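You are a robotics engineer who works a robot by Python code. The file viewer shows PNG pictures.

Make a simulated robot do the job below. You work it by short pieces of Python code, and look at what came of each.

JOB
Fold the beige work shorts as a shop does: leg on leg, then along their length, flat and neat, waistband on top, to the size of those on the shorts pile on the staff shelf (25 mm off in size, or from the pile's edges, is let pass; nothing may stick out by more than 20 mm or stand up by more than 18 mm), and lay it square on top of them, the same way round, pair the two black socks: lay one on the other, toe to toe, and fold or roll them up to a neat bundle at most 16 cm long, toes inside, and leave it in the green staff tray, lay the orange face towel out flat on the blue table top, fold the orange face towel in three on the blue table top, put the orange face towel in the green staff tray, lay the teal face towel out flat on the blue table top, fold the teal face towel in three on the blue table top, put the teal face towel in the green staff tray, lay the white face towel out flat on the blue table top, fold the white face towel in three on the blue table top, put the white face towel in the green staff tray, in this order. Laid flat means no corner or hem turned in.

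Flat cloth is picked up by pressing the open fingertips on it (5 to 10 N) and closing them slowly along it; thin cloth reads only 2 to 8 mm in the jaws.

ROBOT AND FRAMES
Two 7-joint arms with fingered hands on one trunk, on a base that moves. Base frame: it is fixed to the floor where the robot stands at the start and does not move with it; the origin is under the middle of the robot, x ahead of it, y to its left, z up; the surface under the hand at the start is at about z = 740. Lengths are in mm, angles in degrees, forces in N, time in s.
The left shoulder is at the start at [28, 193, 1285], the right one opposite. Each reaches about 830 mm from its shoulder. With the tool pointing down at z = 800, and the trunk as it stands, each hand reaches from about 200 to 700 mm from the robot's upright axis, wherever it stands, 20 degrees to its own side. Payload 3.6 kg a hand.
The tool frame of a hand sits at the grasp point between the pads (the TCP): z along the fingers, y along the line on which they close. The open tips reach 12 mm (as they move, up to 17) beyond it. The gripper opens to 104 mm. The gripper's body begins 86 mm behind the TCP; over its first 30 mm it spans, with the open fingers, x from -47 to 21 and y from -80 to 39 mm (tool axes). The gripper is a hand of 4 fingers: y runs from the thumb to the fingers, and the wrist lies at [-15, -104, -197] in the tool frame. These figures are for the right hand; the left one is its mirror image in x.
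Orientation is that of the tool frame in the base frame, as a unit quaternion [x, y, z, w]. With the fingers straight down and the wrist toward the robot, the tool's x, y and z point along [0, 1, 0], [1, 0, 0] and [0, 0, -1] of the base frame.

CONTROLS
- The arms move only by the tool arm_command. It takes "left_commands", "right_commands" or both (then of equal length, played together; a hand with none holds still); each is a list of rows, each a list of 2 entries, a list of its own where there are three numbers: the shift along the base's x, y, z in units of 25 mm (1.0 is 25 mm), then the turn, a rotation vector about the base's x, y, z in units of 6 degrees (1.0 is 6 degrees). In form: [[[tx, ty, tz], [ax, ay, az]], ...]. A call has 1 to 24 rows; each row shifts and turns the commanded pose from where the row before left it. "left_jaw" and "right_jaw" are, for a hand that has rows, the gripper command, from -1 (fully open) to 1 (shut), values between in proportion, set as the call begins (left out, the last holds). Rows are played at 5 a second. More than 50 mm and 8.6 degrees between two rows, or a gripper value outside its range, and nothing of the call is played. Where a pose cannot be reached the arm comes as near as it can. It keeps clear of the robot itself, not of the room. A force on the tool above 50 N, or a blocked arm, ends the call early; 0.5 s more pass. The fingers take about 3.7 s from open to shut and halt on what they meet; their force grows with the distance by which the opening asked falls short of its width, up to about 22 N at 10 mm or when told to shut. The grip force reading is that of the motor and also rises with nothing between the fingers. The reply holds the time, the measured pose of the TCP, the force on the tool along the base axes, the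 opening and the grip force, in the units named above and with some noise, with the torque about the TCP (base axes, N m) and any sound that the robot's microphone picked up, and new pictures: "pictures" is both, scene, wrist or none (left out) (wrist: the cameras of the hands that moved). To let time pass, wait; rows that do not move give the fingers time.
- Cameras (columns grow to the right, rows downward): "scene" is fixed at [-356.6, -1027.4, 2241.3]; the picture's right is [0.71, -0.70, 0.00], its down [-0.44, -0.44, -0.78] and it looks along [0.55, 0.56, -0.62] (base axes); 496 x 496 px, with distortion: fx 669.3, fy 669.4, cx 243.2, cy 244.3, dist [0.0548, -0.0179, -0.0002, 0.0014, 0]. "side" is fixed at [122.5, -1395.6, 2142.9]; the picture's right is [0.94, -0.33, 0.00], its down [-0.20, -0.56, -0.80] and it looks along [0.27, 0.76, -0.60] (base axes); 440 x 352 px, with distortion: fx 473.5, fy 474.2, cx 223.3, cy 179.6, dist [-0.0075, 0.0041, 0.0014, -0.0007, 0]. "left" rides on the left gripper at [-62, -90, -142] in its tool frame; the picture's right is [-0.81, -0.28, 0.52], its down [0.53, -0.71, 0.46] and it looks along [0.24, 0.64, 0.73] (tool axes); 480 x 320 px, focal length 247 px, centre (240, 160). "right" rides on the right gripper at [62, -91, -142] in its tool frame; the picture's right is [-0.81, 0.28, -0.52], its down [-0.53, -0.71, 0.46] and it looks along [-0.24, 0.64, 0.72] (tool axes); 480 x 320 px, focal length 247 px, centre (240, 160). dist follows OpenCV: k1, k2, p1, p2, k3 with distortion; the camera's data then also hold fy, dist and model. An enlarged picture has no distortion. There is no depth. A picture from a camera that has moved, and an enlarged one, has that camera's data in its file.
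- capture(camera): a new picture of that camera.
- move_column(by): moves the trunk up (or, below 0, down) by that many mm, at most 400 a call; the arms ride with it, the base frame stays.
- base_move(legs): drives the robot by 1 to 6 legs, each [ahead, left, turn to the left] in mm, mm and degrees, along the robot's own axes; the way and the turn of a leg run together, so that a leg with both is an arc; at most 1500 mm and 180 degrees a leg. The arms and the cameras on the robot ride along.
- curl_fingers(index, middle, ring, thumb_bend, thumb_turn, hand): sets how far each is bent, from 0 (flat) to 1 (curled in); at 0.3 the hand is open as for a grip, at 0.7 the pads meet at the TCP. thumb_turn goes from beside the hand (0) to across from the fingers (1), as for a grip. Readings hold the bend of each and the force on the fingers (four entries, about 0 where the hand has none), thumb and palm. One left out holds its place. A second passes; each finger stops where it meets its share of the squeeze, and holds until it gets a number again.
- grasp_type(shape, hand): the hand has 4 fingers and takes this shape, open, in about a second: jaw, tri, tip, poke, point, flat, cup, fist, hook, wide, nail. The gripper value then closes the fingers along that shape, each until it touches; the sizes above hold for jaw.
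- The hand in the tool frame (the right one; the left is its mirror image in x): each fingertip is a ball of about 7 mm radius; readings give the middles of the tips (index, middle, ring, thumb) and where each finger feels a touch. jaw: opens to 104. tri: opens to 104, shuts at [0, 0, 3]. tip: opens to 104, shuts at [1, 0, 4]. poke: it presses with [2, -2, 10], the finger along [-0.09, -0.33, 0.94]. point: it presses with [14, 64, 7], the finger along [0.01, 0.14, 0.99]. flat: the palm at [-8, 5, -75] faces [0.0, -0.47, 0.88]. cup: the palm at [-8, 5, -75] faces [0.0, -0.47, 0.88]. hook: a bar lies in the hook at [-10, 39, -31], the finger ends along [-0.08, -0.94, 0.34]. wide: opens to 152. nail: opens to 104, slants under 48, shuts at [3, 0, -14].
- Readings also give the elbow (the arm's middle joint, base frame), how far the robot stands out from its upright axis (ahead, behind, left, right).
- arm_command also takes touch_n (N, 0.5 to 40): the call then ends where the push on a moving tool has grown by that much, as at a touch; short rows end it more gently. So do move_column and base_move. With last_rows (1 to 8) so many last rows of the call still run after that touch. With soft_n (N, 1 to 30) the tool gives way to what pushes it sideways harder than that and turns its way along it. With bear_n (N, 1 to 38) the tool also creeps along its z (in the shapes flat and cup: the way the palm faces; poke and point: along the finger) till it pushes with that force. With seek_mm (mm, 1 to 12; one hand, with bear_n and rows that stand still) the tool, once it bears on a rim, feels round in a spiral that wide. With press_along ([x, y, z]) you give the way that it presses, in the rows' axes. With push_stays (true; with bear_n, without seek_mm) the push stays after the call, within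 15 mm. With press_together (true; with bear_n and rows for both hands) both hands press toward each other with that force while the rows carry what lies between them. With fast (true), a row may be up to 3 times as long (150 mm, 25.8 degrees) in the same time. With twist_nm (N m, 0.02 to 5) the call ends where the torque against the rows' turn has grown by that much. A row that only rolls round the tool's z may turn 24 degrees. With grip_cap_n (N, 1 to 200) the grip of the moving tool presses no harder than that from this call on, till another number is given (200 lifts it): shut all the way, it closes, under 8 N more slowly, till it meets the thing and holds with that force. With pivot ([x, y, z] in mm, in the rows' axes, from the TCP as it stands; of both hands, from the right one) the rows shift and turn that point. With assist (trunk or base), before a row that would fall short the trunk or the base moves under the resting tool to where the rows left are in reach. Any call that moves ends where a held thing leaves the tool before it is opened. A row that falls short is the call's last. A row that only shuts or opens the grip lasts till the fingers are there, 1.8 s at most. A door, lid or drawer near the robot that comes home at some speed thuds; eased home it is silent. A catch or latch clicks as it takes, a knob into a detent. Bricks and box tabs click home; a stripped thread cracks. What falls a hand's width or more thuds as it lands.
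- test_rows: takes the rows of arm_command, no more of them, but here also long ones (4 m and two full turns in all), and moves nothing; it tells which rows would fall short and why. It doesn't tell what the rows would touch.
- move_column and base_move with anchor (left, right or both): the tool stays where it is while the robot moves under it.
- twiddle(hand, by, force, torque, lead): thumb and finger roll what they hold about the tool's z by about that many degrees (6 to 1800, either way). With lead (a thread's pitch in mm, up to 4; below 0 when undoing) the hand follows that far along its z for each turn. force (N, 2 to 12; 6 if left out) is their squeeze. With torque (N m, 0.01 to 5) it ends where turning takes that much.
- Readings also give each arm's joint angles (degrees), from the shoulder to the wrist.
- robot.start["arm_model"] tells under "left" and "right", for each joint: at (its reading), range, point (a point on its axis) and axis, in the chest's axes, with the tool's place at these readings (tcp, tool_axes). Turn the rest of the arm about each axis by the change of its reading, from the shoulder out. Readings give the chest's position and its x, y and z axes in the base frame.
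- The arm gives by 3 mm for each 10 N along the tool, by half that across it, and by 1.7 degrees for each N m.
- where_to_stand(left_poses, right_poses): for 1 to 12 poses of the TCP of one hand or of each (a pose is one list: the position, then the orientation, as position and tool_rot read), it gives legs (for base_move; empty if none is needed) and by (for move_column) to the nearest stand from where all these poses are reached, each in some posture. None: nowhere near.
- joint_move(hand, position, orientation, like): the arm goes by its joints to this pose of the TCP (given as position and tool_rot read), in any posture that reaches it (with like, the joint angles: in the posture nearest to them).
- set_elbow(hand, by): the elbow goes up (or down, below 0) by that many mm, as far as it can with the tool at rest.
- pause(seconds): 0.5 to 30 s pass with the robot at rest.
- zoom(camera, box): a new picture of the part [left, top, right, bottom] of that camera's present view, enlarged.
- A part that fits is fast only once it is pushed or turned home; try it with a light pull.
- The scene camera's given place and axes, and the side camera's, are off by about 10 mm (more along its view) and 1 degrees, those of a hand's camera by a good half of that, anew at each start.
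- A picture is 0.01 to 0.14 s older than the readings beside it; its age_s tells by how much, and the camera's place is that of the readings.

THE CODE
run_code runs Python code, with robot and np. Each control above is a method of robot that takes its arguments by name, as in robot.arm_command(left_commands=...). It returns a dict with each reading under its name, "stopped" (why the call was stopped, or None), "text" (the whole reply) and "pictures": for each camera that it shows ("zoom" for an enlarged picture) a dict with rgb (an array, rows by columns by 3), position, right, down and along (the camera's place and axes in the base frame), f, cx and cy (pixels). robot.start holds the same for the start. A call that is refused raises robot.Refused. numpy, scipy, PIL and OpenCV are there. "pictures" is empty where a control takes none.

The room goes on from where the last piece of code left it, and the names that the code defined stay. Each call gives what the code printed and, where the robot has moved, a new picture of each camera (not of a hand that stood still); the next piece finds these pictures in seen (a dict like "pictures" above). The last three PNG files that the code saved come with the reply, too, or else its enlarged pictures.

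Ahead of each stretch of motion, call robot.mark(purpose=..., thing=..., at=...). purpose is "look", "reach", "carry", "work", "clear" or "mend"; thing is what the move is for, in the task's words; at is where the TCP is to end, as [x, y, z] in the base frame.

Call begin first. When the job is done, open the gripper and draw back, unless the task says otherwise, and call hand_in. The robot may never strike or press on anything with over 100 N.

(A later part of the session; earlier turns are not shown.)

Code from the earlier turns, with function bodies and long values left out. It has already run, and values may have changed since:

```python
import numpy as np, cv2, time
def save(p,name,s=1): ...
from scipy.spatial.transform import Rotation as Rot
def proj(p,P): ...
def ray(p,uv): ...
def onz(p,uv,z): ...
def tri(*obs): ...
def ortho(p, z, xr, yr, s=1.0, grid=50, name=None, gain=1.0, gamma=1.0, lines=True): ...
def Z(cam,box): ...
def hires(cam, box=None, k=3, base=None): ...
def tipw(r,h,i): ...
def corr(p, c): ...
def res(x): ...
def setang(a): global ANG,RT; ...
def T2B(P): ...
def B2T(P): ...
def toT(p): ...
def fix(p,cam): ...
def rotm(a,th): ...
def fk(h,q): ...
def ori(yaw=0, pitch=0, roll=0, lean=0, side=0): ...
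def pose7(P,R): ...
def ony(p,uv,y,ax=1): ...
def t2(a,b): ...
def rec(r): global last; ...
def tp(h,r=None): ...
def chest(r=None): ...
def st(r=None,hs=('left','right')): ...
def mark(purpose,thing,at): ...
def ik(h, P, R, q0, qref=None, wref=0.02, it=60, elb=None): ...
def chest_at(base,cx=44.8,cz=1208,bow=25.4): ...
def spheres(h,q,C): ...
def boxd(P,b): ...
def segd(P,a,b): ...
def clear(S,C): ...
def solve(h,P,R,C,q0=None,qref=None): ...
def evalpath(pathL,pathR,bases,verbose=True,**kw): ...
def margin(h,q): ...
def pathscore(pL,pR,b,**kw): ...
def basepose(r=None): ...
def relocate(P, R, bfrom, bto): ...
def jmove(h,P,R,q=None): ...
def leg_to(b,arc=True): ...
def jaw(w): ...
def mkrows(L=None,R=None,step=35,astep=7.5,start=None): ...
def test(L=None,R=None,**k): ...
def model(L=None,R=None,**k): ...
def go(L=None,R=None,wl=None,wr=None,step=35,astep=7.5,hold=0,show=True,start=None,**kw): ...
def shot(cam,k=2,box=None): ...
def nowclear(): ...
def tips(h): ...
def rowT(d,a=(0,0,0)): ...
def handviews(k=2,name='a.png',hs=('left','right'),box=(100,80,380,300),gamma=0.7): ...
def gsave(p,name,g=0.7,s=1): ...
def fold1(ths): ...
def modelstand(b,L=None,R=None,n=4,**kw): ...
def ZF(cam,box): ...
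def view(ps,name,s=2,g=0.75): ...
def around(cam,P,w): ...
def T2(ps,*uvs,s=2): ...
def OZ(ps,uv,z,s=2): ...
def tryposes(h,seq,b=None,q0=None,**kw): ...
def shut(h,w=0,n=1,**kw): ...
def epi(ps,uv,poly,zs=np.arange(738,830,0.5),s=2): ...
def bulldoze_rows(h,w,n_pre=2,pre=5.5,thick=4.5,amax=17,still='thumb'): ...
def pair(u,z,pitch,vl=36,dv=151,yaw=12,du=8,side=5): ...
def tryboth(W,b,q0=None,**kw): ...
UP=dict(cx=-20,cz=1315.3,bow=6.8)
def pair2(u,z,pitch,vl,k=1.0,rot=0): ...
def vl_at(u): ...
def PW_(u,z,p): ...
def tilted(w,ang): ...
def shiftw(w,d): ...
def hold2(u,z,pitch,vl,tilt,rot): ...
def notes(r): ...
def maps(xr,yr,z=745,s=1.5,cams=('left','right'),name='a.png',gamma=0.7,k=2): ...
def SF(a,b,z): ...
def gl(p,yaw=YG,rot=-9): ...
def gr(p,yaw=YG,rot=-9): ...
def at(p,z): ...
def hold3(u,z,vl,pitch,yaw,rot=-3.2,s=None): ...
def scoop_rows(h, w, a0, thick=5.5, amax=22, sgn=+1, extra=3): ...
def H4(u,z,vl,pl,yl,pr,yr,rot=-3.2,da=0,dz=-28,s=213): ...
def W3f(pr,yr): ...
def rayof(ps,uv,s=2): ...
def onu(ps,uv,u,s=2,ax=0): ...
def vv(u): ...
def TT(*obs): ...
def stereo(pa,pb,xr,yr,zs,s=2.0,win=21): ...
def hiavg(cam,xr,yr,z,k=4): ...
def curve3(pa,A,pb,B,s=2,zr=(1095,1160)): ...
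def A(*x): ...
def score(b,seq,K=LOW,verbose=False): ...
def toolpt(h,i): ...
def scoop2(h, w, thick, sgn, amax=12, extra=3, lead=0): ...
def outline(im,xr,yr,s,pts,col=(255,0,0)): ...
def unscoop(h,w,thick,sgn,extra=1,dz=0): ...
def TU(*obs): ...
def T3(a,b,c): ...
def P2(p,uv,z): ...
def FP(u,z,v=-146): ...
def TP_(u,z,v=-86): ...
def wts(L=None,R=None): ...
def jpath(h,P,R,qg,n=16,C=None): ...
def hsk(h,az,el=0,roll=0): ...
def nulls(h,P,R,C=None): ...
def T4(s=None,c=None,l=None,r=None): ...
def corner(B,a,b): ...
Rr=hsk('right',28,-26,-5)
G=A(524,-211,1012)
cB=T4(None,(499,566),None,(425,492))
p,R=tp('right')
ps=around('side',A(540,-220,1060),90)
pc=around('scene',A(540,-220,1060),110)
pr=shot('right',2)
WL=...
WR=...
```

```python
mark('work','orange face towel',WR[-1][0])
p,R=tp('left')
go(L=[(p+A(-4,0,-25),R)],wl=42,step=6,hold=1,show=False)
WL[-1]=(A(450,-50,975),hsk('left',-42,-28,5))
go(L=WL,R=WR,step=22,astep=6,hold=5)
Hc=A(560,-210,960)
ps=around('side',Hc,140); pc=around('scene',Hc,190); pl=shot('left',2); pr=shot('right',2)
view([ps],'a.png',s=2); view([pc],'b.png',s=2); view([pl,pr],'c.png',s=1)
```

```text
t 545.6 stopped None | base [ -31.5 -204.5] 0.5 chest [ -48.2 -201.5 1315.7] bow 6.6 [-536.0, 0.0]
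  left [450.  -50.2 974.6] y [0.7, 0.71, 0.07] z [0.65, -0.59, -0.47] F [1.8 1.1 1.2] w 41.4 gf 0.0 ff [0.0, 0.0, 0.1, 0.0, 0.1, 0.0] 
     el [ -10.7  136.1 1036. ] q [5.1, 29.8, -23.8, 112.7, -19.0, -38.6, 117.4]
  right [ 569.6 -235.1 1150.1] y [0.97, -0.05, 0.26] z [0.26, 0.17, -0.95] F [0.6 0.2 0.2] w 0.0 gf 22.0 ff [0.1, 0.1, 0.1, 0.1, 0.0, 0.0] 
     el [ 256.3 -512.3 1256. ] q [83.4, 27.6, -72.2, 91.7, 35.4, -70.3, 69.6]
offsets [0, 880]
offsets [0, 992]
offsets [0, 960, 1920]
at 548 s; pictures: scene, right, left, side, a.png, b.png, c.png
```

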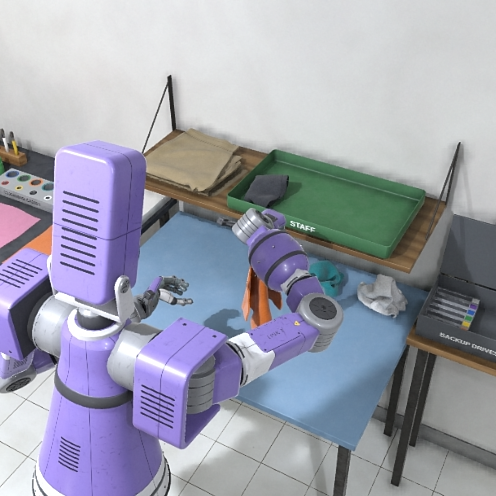

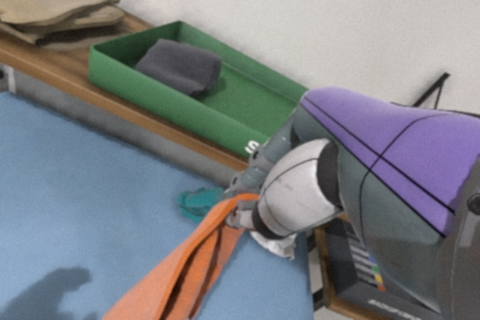

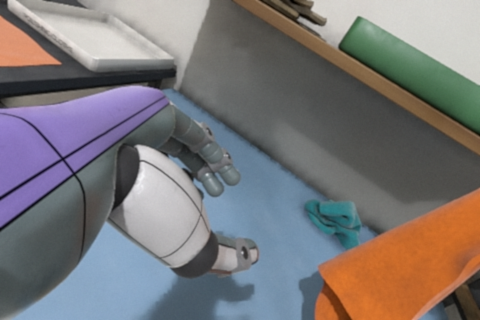

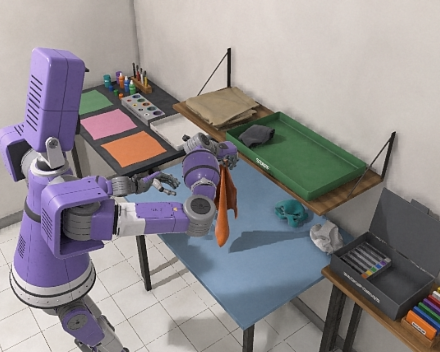

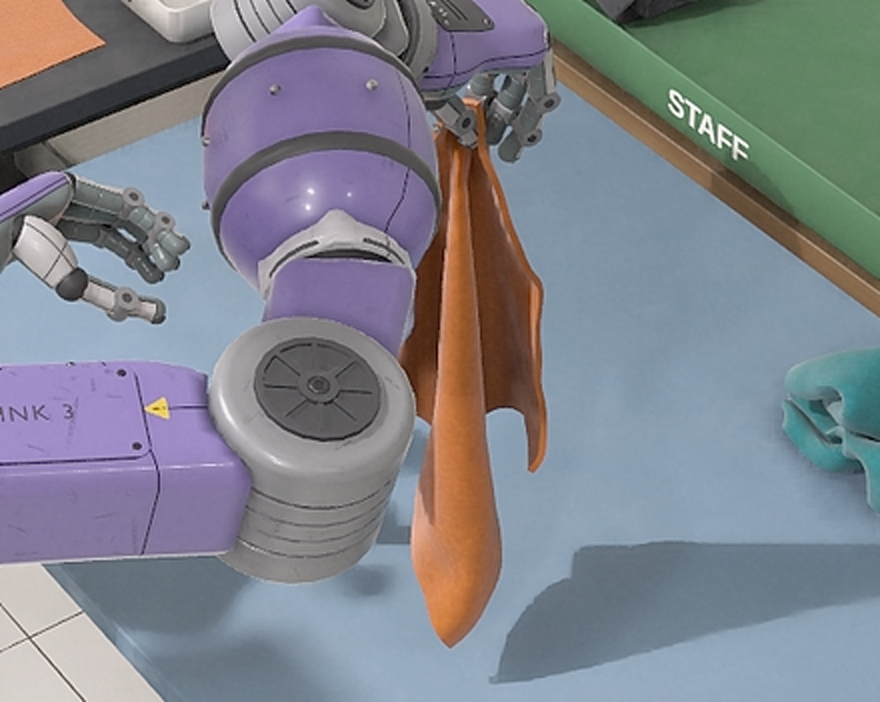

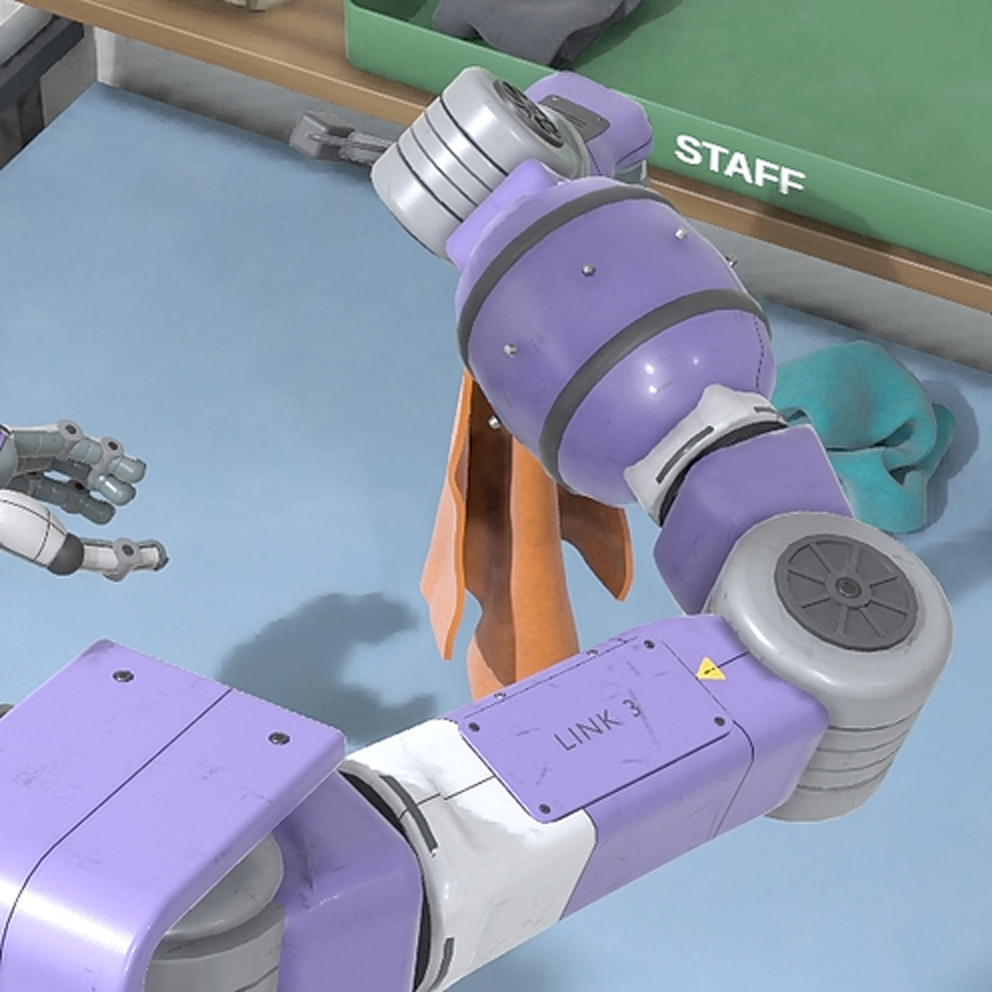

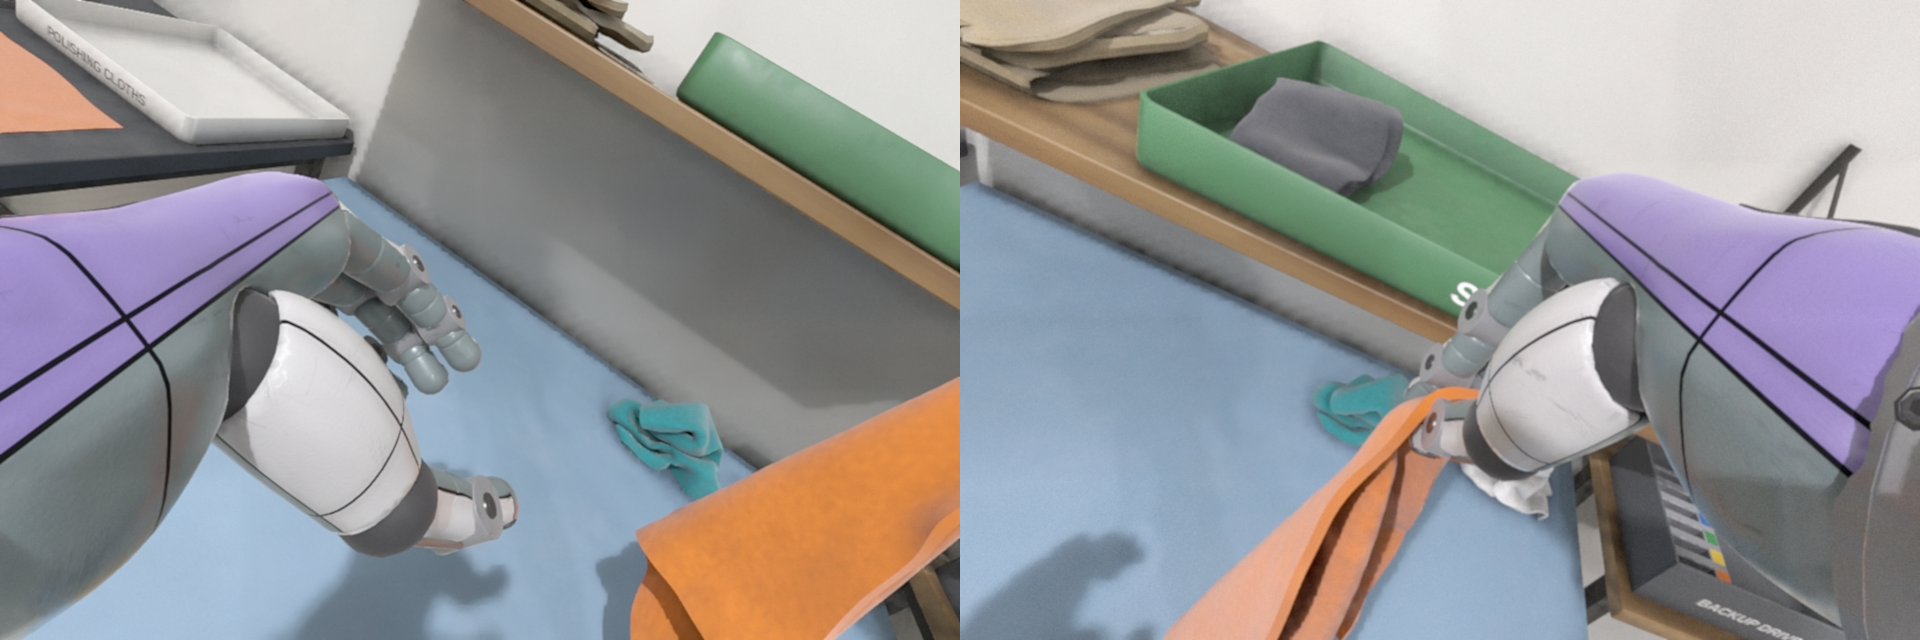

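```python
pc=around('scene',A(540,-220,920),90); pl=shot('left',2); view([pc],'a.png',s=2); view([pl],'b.png',s=1)
```

```text
offsets [0, 992]
offsets [0, 960]
at 548 s; pictures: a.png, b.png
```

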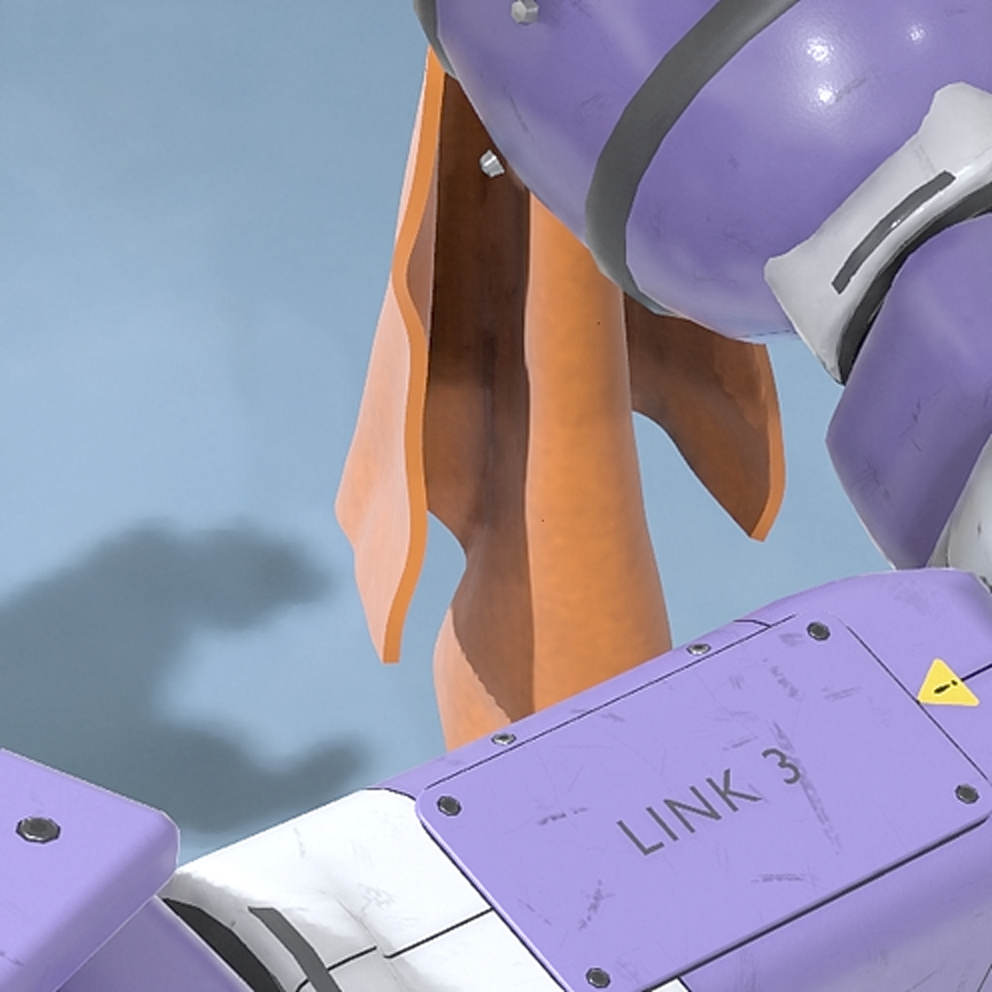

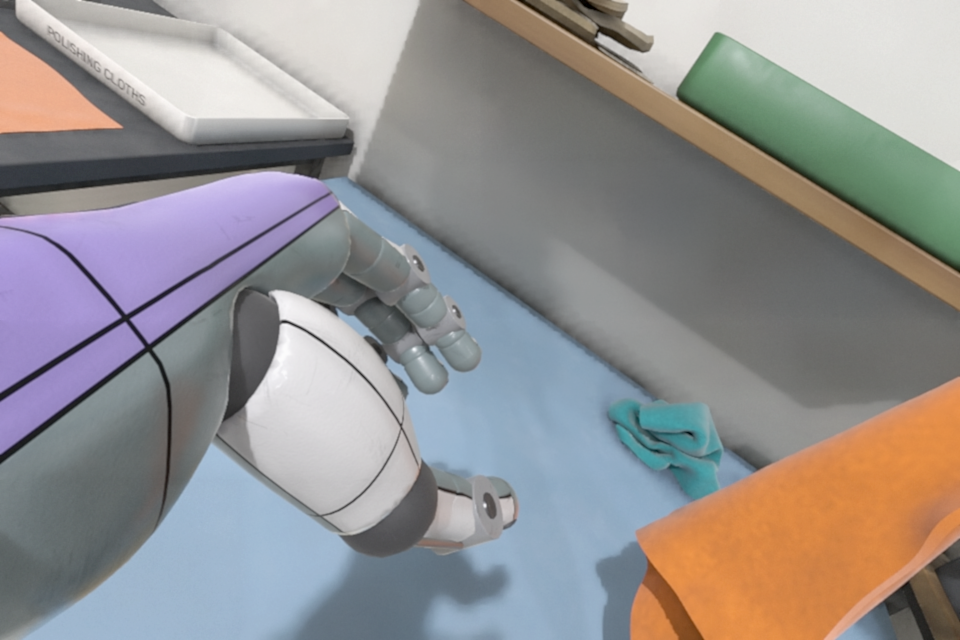

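```python
print('fold',T4(None,(336,505),(637,533)))
print('hem',T4(None,(358,577),(668,590)))
P=tp('right')[0]; d=ray(pc,(392/2,661/2)); o=pc['position']
for t in np.arange(1800,2000,10):
    X=o+t*d
    if 245<np.linalg.norm(X-P)<280 and X[0]<560: print(np.round(X),round(np.linalg.norm(X-P)))
for Rp_ in ((A(535,-250,1150),ori(-70,pitch=15)),(A(540,-240,1140),ori(-60,pitch=20,side=0)),(A(520,-260,1140),ori(-80,pitch=10))):
    nulls('right',*Rp_); print()
```

```text
fold (array([ 554.6, -164.2,  888.8]), array([5., 5.]))
hem (array([ 529.4, -185. ,  892.4]), array([3.8, 3.8]))
[ 479. -222.  919.] 248
[ 485. -219.  912.] 253
[ 491. -215.  905.] 258
[ 497. -212.  898.] 263
[ 503. -208.  891.] 269
[ 509. -205.  884.] 275

[67, -18, -35, 57, -39, -114, 75] el [239, -283, 1192] tray 148 b 107 m 1
[66, -20, -29, 57, 134, 112, -108] el [232, -272, 1187] tray 149 b 105 m 3
at 548 s; pictures: none, as the robot has not moved
```

```python
Rp_=(A(560,-245,1132),ori(-45,pitch=17)); nulls('right',*Rp_)
offA=Rot.from_euler('z',-45,degrees=True).apply(A(-73,23,-252)); Apred=Rp_[0]+offA; print(Apred)
Rl=hsk('left',-30,-14,5); nulls('left',Apred+A(18,-3,12),Rl)
model(R=[Rp_],step=15,astep=5)
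```

```text
[75, -1, -57, 69, -2, -111, 81] el [267, -364, 1211] tray 122 b 127 m 4
[67, -7, -42, 69, 159, 108, -111] el [249, -333, 1179] tray 122 b 126 m 5
[66, -9, -40, 69, -24, -108, 68] el [246, -328, 1175] tray 122 b 125 m 7
[60, -16, -26, 69, -41, -102, 59] el [226, -292, 1160] tray 122 b 118 m 7
[61, -15, -29, 69, 142, 104, -120] el [230, -300, 1162] tray 122 b 120 m 8
[ 524.6 -177.1  880. ]
[19, -20, 1, 58, 41, 20, 20] el [61, -114, 1032] table 120 b -8 m 3
[34, 7, -60, 58, 113, 52, 7] el [126, 4, 1042] table 120 b 91 m 30
[24, -2, -34, 58, 90, 38, 3] el [87, -37, 1024] table 120 b 43 m 21
[19, -13, -12, 58, 64, 25, 9] el [66, -86, 1025] table 120 b 6 m 10
model right env (106, 'tray', 9, 0) body 120 err 0 jm 7 q [87.0, 4.0, -79.0, 69.0, 23.0, -108.0, 96.0]
at 548 s; pictures: none, as the robot has not moved
```

```python
for az,el,ro in ((-32,-30,12),(-35,-25,15)):
    Rl=hsk('left',az,el,ro); print(az,el,ro); nulls('left',A(530,-165,905),Rl)
Rp_=(A(550,-230,1145),ori(-45,pitch=19)); model(R=[Rp_],step=15,astep=5); print(test(R=[Rp_])['text'][:80])
```

```text
-32 -30 12
[30, 14, -54, 77, -47, -51, 149] el [111, 43, 1038] table 146 b 97 m 23
[42, 19, -73, 77, 141, 60, -19] el [152, 68, 1070] table 146 b 137 m 23
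[26, 10, -45, 77, 129, 46, -37] el [92, 25, 1026] table 146 b 75 m 33
[22, 6, -37, 77, -55, -41, 138] el [77, 6, 1019] table 146 b 55 m 29
[17, -3, -23, 77, 120, 32, -52] el [53, -36, 1012] table 146 b 18 m 20
[17, -4, -22, 77, -60, -31, 127] el [52, -41, 1012] table 146 b 15 m 19
[14, -15, -7, 77, 118, 20, -66] el [37, -93, 1019] table 146 b -20 m 8
-35 -25 15
[40, 20, -72, 74, 130, 54, -12] el [142, 72, 1064] table 144 b 132 m 34
[33, 17, -61, 74, -55, -48, 163] el [119, 61, 1046] table 144 b 111 m 9
[24, 11, -43, 74, 117, 38, -26] el [85, 30, 1024] table 144 b 72 m 34
[23, 9, -41, 74, -65, -36, 152] el [79, 23, 1021] table 144 b 65 m 20
[16, -1, -23, 74, 107, 24, -37] el [50, -27, 1011] table 144 b 21 m 22
[16, -2, -21, 74, -74, -23, 142] el [49, -31, 1011] table 144 b 18 m 21
[13, -18, 2, 74, 100, 5, -55] el [34, -107, 1022] table 144 b -28 m 5
model right env (108, 'tray', 9, 0) body 115 err 0 jm 4 q [89.0, 2.0, -81.0, 70.0, 24.0, -111.0, 98.0]
test 7 every row is in reach
right fingertips at the last pose, as now bent (base frame): [[601.0, -55.0, 1142.0], [592.0, -67.0, 1140.0], [581.0, -84.0, 1145.0], [588.0, -56.0, 1139.0]]
every row is in reach
right fingertips at the last pose, as now bent (base frame
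at 548 s; pictures: scene, side
```

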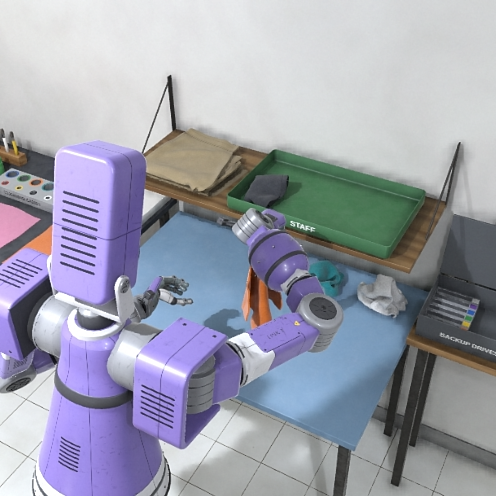

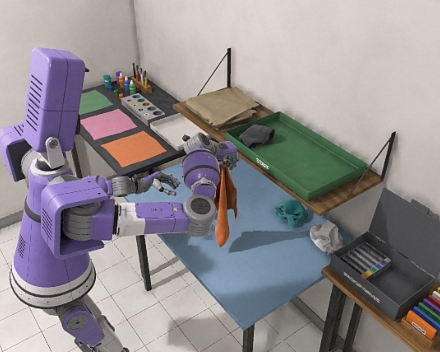

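```python
Rl=hsk('left',-33,-30,12); zl=Rl.as_matrix()[:,2]
mark('reach','orange face towel',A(530,-165,905))
go(L=[(A(528,-163,905)-92*zl,Rl)],R=[Rp_],wl=48,step=12,astep=4.5,hold=5)
Hc=A(530,-165,920)
ps=around('side',Hc,90); pc=around('scene',Hc,110); pl=shot('left',2); pr=shot('right',2)
view([ps],'a.png',s=2); view([pc],'b.png',s=2); view([pl],'c.png',s=1)
```

```text
t 551.8 stopped None | base [ -31.5 -204.5] 0.5 chest [ -47.7 -201.7 1315.4] bow 6.8 [-536.0, 0.0]
  left [ 461.3 -119.3  952.1] y [0.62, 0.77, 0.18] z [0.73, -0.47, -0.5] F [2.1 1.3 1.4] w 46.7 gf 0.0 ff [0.0, 0.0, 0.1, 0.0, 0.0, 0.0] 
     el [  -2.1   44.6 1005. ] q [7.1, 12.5, -29.2, 104.3, -43.8, -43.7, 120.2]
  right [ 550.4 -230.5 1143.9] y [0.67, -0.67, 0.32] z [0.23, -0.23, -0.95] F [0.3 0.9 0.4] w 0.0 gf 21.8 ff [0.0, 0.0, 0.0, 0.0, 0.0, 0.0] 
     el [ 283.1 -377.2 1268. ] q [87.5, 2.4, -78.7, 70.1, 21.4, -111.3, 96.3]
offsets [0, 880]
offsets [0, 992]
offsets [0, 960]
at 554 s; pictures: scene, right, left, side, a.png, b.png, c.png
```

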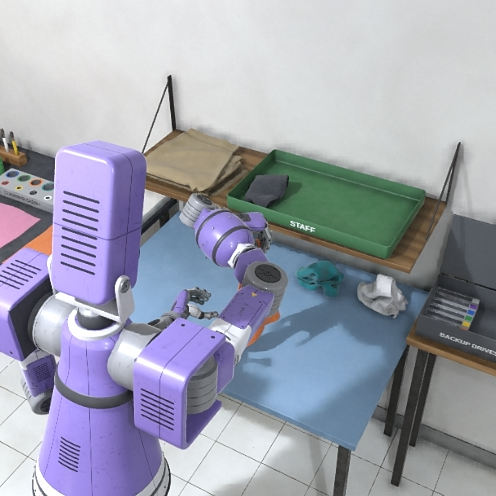

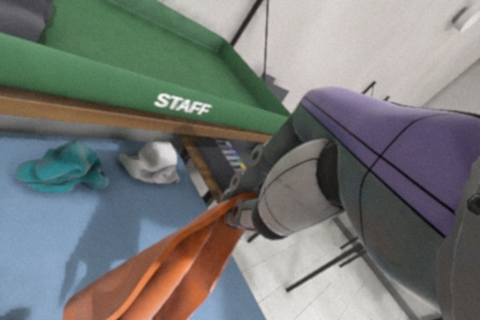

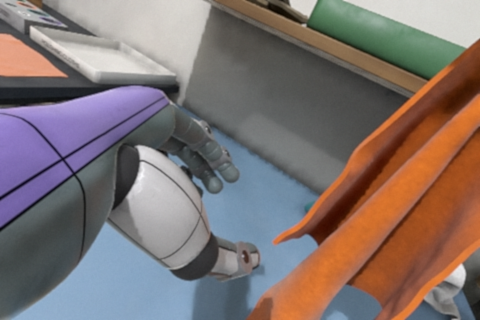

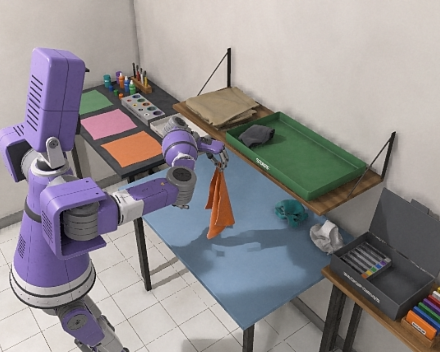

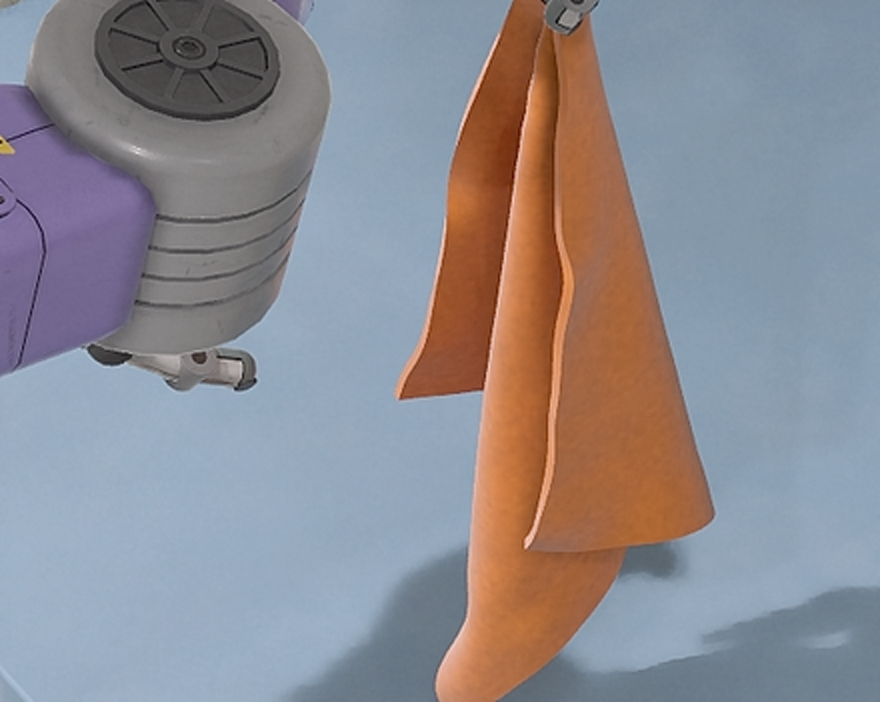

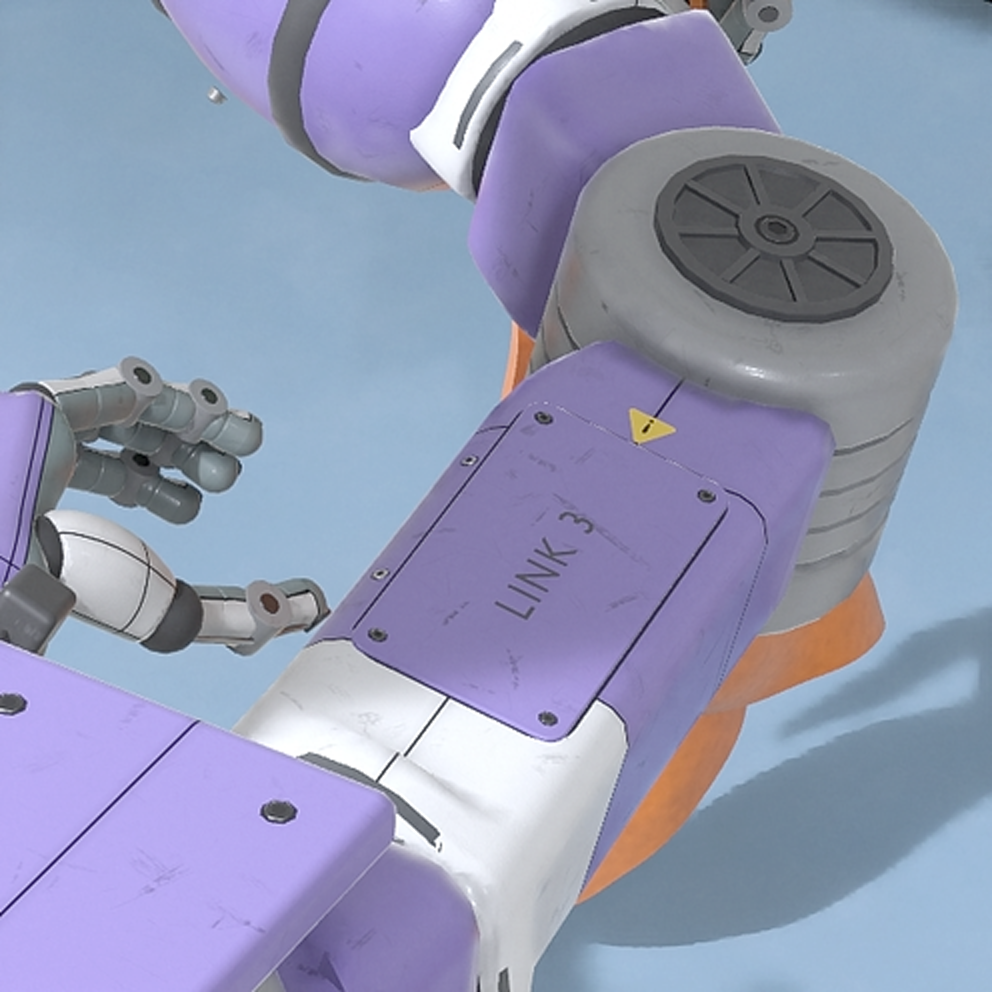

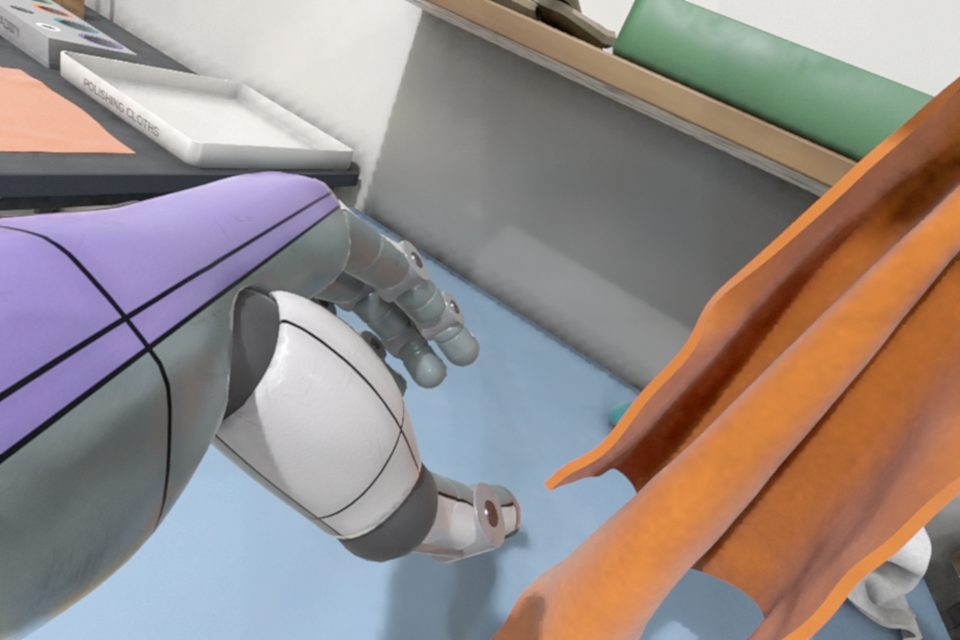

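```python
ps=around('side',Hc,90); pl=shot('left',2)
view([ps],'a.png',s=2); view([pl],'c.png',s=1)
cA=T4((398,399),None,(548,486)); hu=T4((427,332),None,(617,430)); hl=T4((482,391),None,(612,469))
print(cA,hu,hl,np.linalg.norm(cA[0]-tp('right')[0])); corner(cA[0],hu[0],hl[0]);
```

```text
offsets [0, 880]
offsets [0, 960]
(array([ 515.7, -154.2,  902.2]), array([4.6, 4.6])) (array([ 522.6, -165.9,  943.7]), array([5.2, 5.2])) (array([ 542.6, -176.8,  910.9]), array([6.5, 6.5])) 255.81080715215572
e1 [ 0.2 -0.3  0.9] e2 [ 0.7 -0.6  0.2] ang 59 diag [ 0.5 -0.5  0.7] az -45 el 43 n [0.6 0.8 0.1]
at 554 s; pictures: a.png, c.png
```

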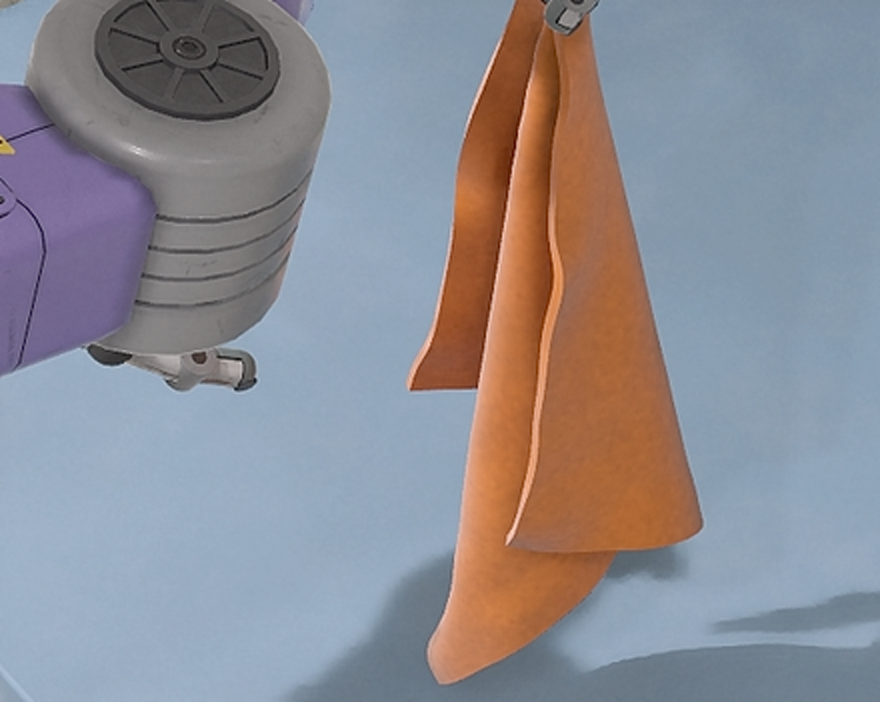

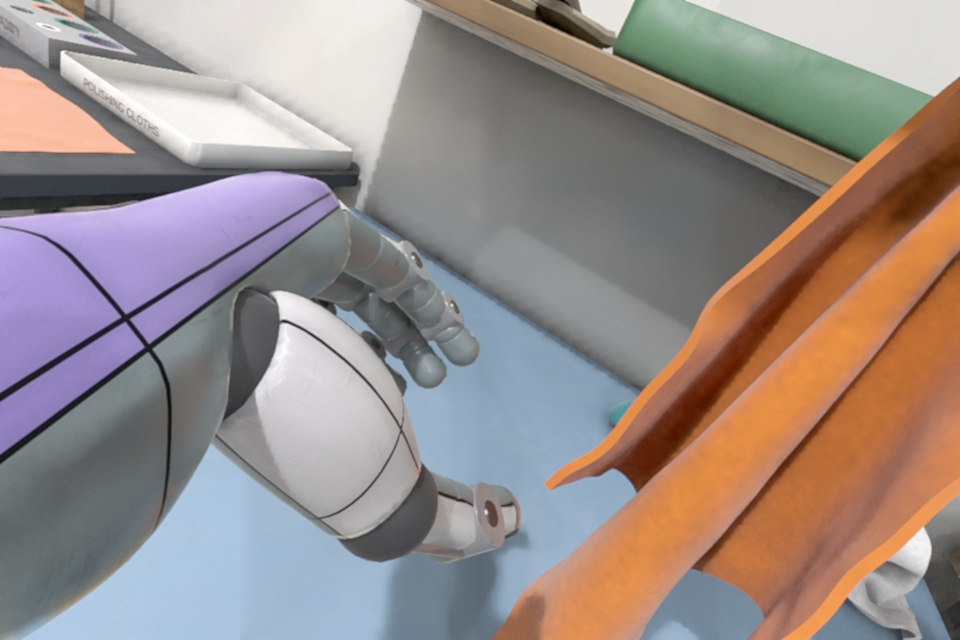

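```python
cA=T4((410,389),None,(548,486)); hu=T4((434,333),None,(617,430)); hl=T4((476,388),None,(606,470))
print(cA,hu,hl,np.linalg.norm(cA[0]-tp('right')[0])); e1,e2,d,n=corner(cA[0],hu[0],hl[0])
G=cA[0]+19*d; print(G, Rl.inv().apply(cA[0]-G))
```

```text
(array([ 521.4, -153.4,  900.8]), array([1.9, 1.9])) (array([ 525.9, -166.2,  941.9]), array([5.3, 5.3])) (array([ 541.2, -174.2,  910.3]), array([5.6, 5.6])) 256.6669476236761
e1 [ 0.1 -0.3  0.9] e2 [ 0.7 -0.7  0.3] ang 55 diag [ 0.4 -0.6  0.7] az -52 el 45 n [0.7 0.7 0.1]
[ 529.5 -163.9  914.4] [18.5  0.6 -4.1]
at 554 s; pictures: none, as the robot has not moved
```

```python
G=A(532,-160,914)
go(L=[(G-35*zl,Rl),(G,Rl)],wl=40,step=13,hold=1)
ps=around('side',Hc,74); pl=shot('left',2)
view([ps],'a.png',s=2); view([pl],'c.png',s=1); print(np.round(proj(ps,G)*2),np.round(proj(pl,G)))
```

```text
t 555.8 stopped None | base [ -31.5 -204.5] 0.5 chest [ -48.1 -201.5 1315.6] bow 6.7 [-536.0, 0.0]
  left [ 532.3 -159.7  913.7] y [0.62, 0.77, 0.18] z [0.73, -0.47, -0.5] F [1.6 1.1 1.1] w 38.4 gf 0.0 ff [0.1, 0.1, 0.1, 0.0, 0.1, 0.0] 
     el [  81.1   19.1 1021. ] q [23.4, 8.5, -39.1, 79.2, -51.0, -42.3, 137.5]
offsets [0, 880]
offsets [0, 960]
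[441. 360.] [474. 427.]
at 557 s; pictures: scene, left, side, a.png, c.png
```

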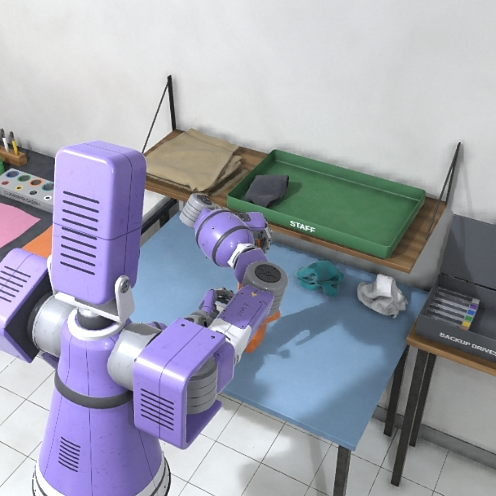

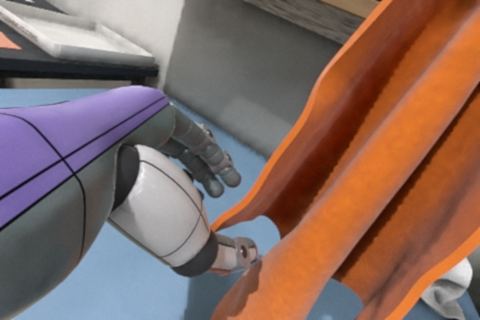

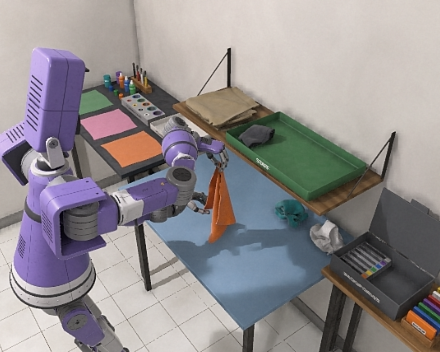

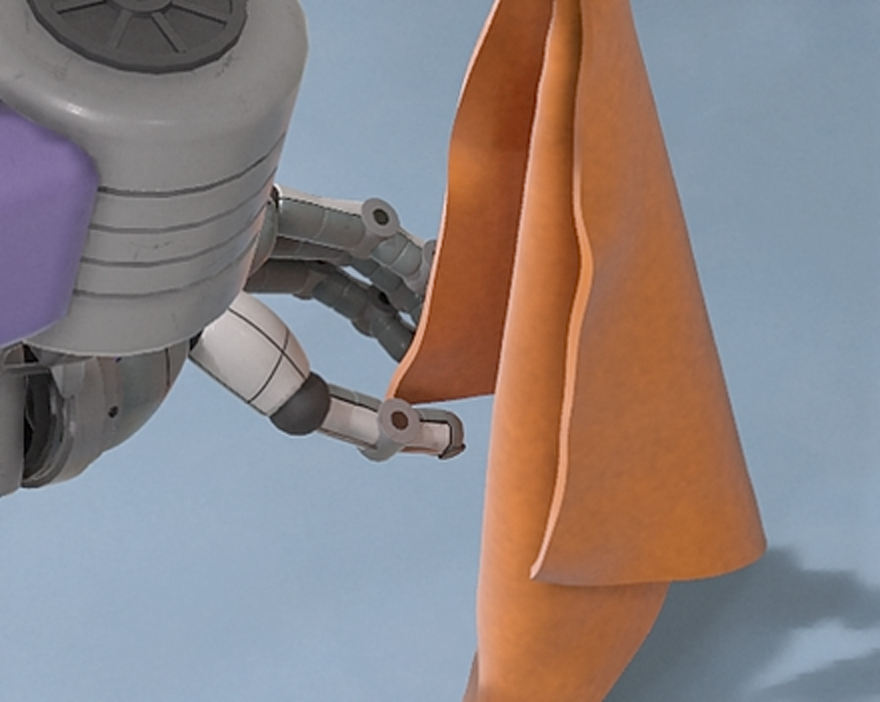

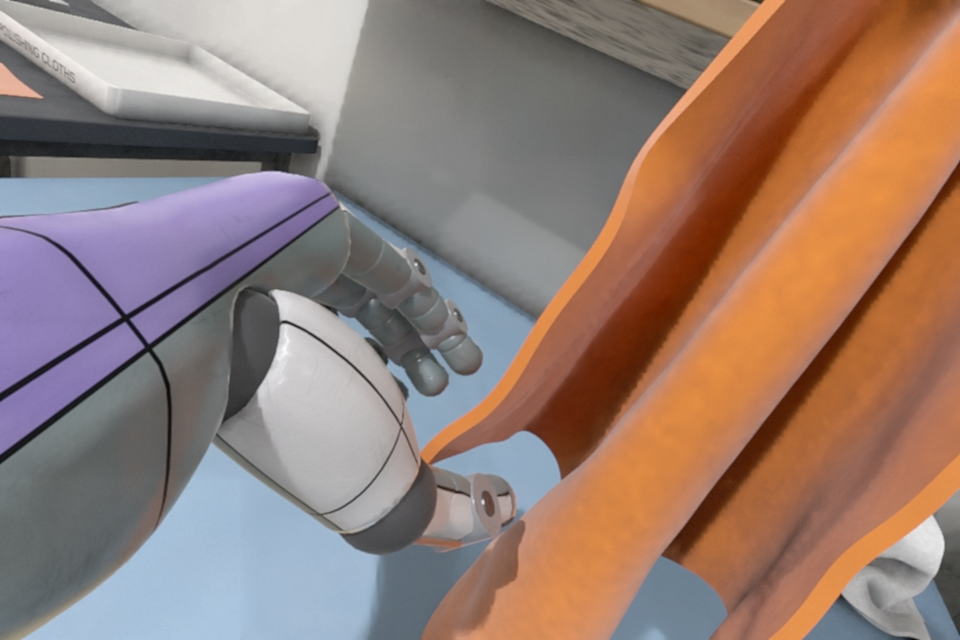

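```python
go(L=[(G+3*zl+A(0,0,1),Rl)],wl=0,step=2,hold=7,show=False)
mark('work','orange face towel',A(470,-80,1060))
WL=[(A(520,-125,950),hsk('left',-40,-40,12)),(A(495,-90,1020),ori(8,pitch=25,side=-22)),(A(480,-84,1060),ori(-5,pitch=25,side=-12))]
WR=[(A(535,-255,1130),ori(-32,pitch=20)),(A(500,-305,1085),ori(-10,pitch=24,side=12)),(A(480,-324,1060),ori(5,pitch=25,side=16))]
print([round(np.linalg.norm(a[0]-b[0])) for a,b in zip(WL,WR)], round(np.linalg.norm(tp('left')[0]-tp('right')[0])))
model(L=WL,R=WR,step=15,astep=5)
```

```text
[223, 225, 240] 241
model left env (166, 'table', 9, 0) body 77 err 0 jm 25 q [46.0, 47.0, -54.0, 119.0, 9.0, -59.0, 70.0]
model right env (138, 'tray', 9, 0) body 123 err 0 jm 5 q [71.0, 56.0, -86.0, 119.0, 6.0, -52.0, 97.0]
at 559 s; pictures: scene, left, side
```

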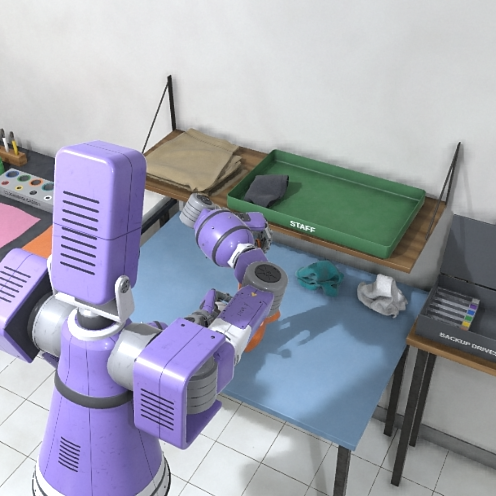

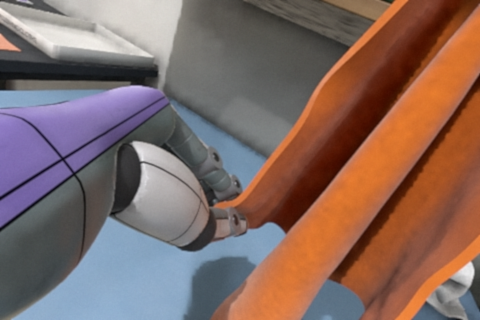

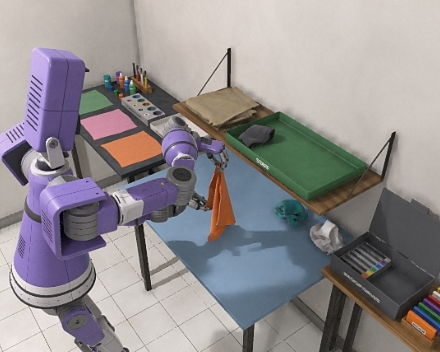

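```python
WL=[(A(515,-125,945),hsk('left',-40,-40,12)),(A(475,-90,1005),ori(8,pitch=25,side=-22)),(A(445,-84,1040),ori(-3,pitch=24,side=-8))]
WR=[(A(530,-255,1122),ori(-32,pitch=20)),(A(480,-305,1070),ori(-10,pitch=24,side=12)),(A(445,-324,1040),ori(3,pitch=24,side=14))]
go(L=WL,R=WR,step=15,astep=5,hold=4)
Hc=A(450,-204,920)
ps=around('side',Hc,150); pc=around('scene',Hc,200); pl=shot('left',2); pr=shot('right',2)
view([ps],'a.png',s=2); view([pc],'b.png',s=2); view([pl,pr],'c.png',s=1)
```

```text
t 564.3 stopped None | base [ -31.5 -204.5] 0.5 chest [ -47.3 -201.6 1315.1] bow 6.9 [-536.0, 0.0]
  left [ 445.1  -84.  1038.8] y [0.92, 0.01, 0.4] z [0.4, -0.15, -0.9] F [0.6 0.6 0.3] w 0.0 gf 21.7 ff [0.0, 0.0, 0.1, 0.0, 0.0, 0.0] 
     el [ 118.3  202.2 1134. ] q [42.3, 46.8, -54.8, 124.3, 4.5, -66.1, 70.9]
  right [ 446.2 -324.4 1040.2] y [0.91, -0.06, 0.4] z [0.4, 0.25, -0.88] F [1.1 0.5 0.3] w 0.0 gf 22.2 ff [0.0, 0.1, 0.0, 0.0, 0.1, 0.0] 
     el [ 145.  -637.2 1216. ] q [66.6, 56.5, -84.7, 124.4, 2.9, -58.8, 97.3]
offsets [0, 880]
offsets [0, 992]
offsets [0, 960, 1920]
at 565 s; pictures: scene, right, left, side, a.png, b.png, c.png
```

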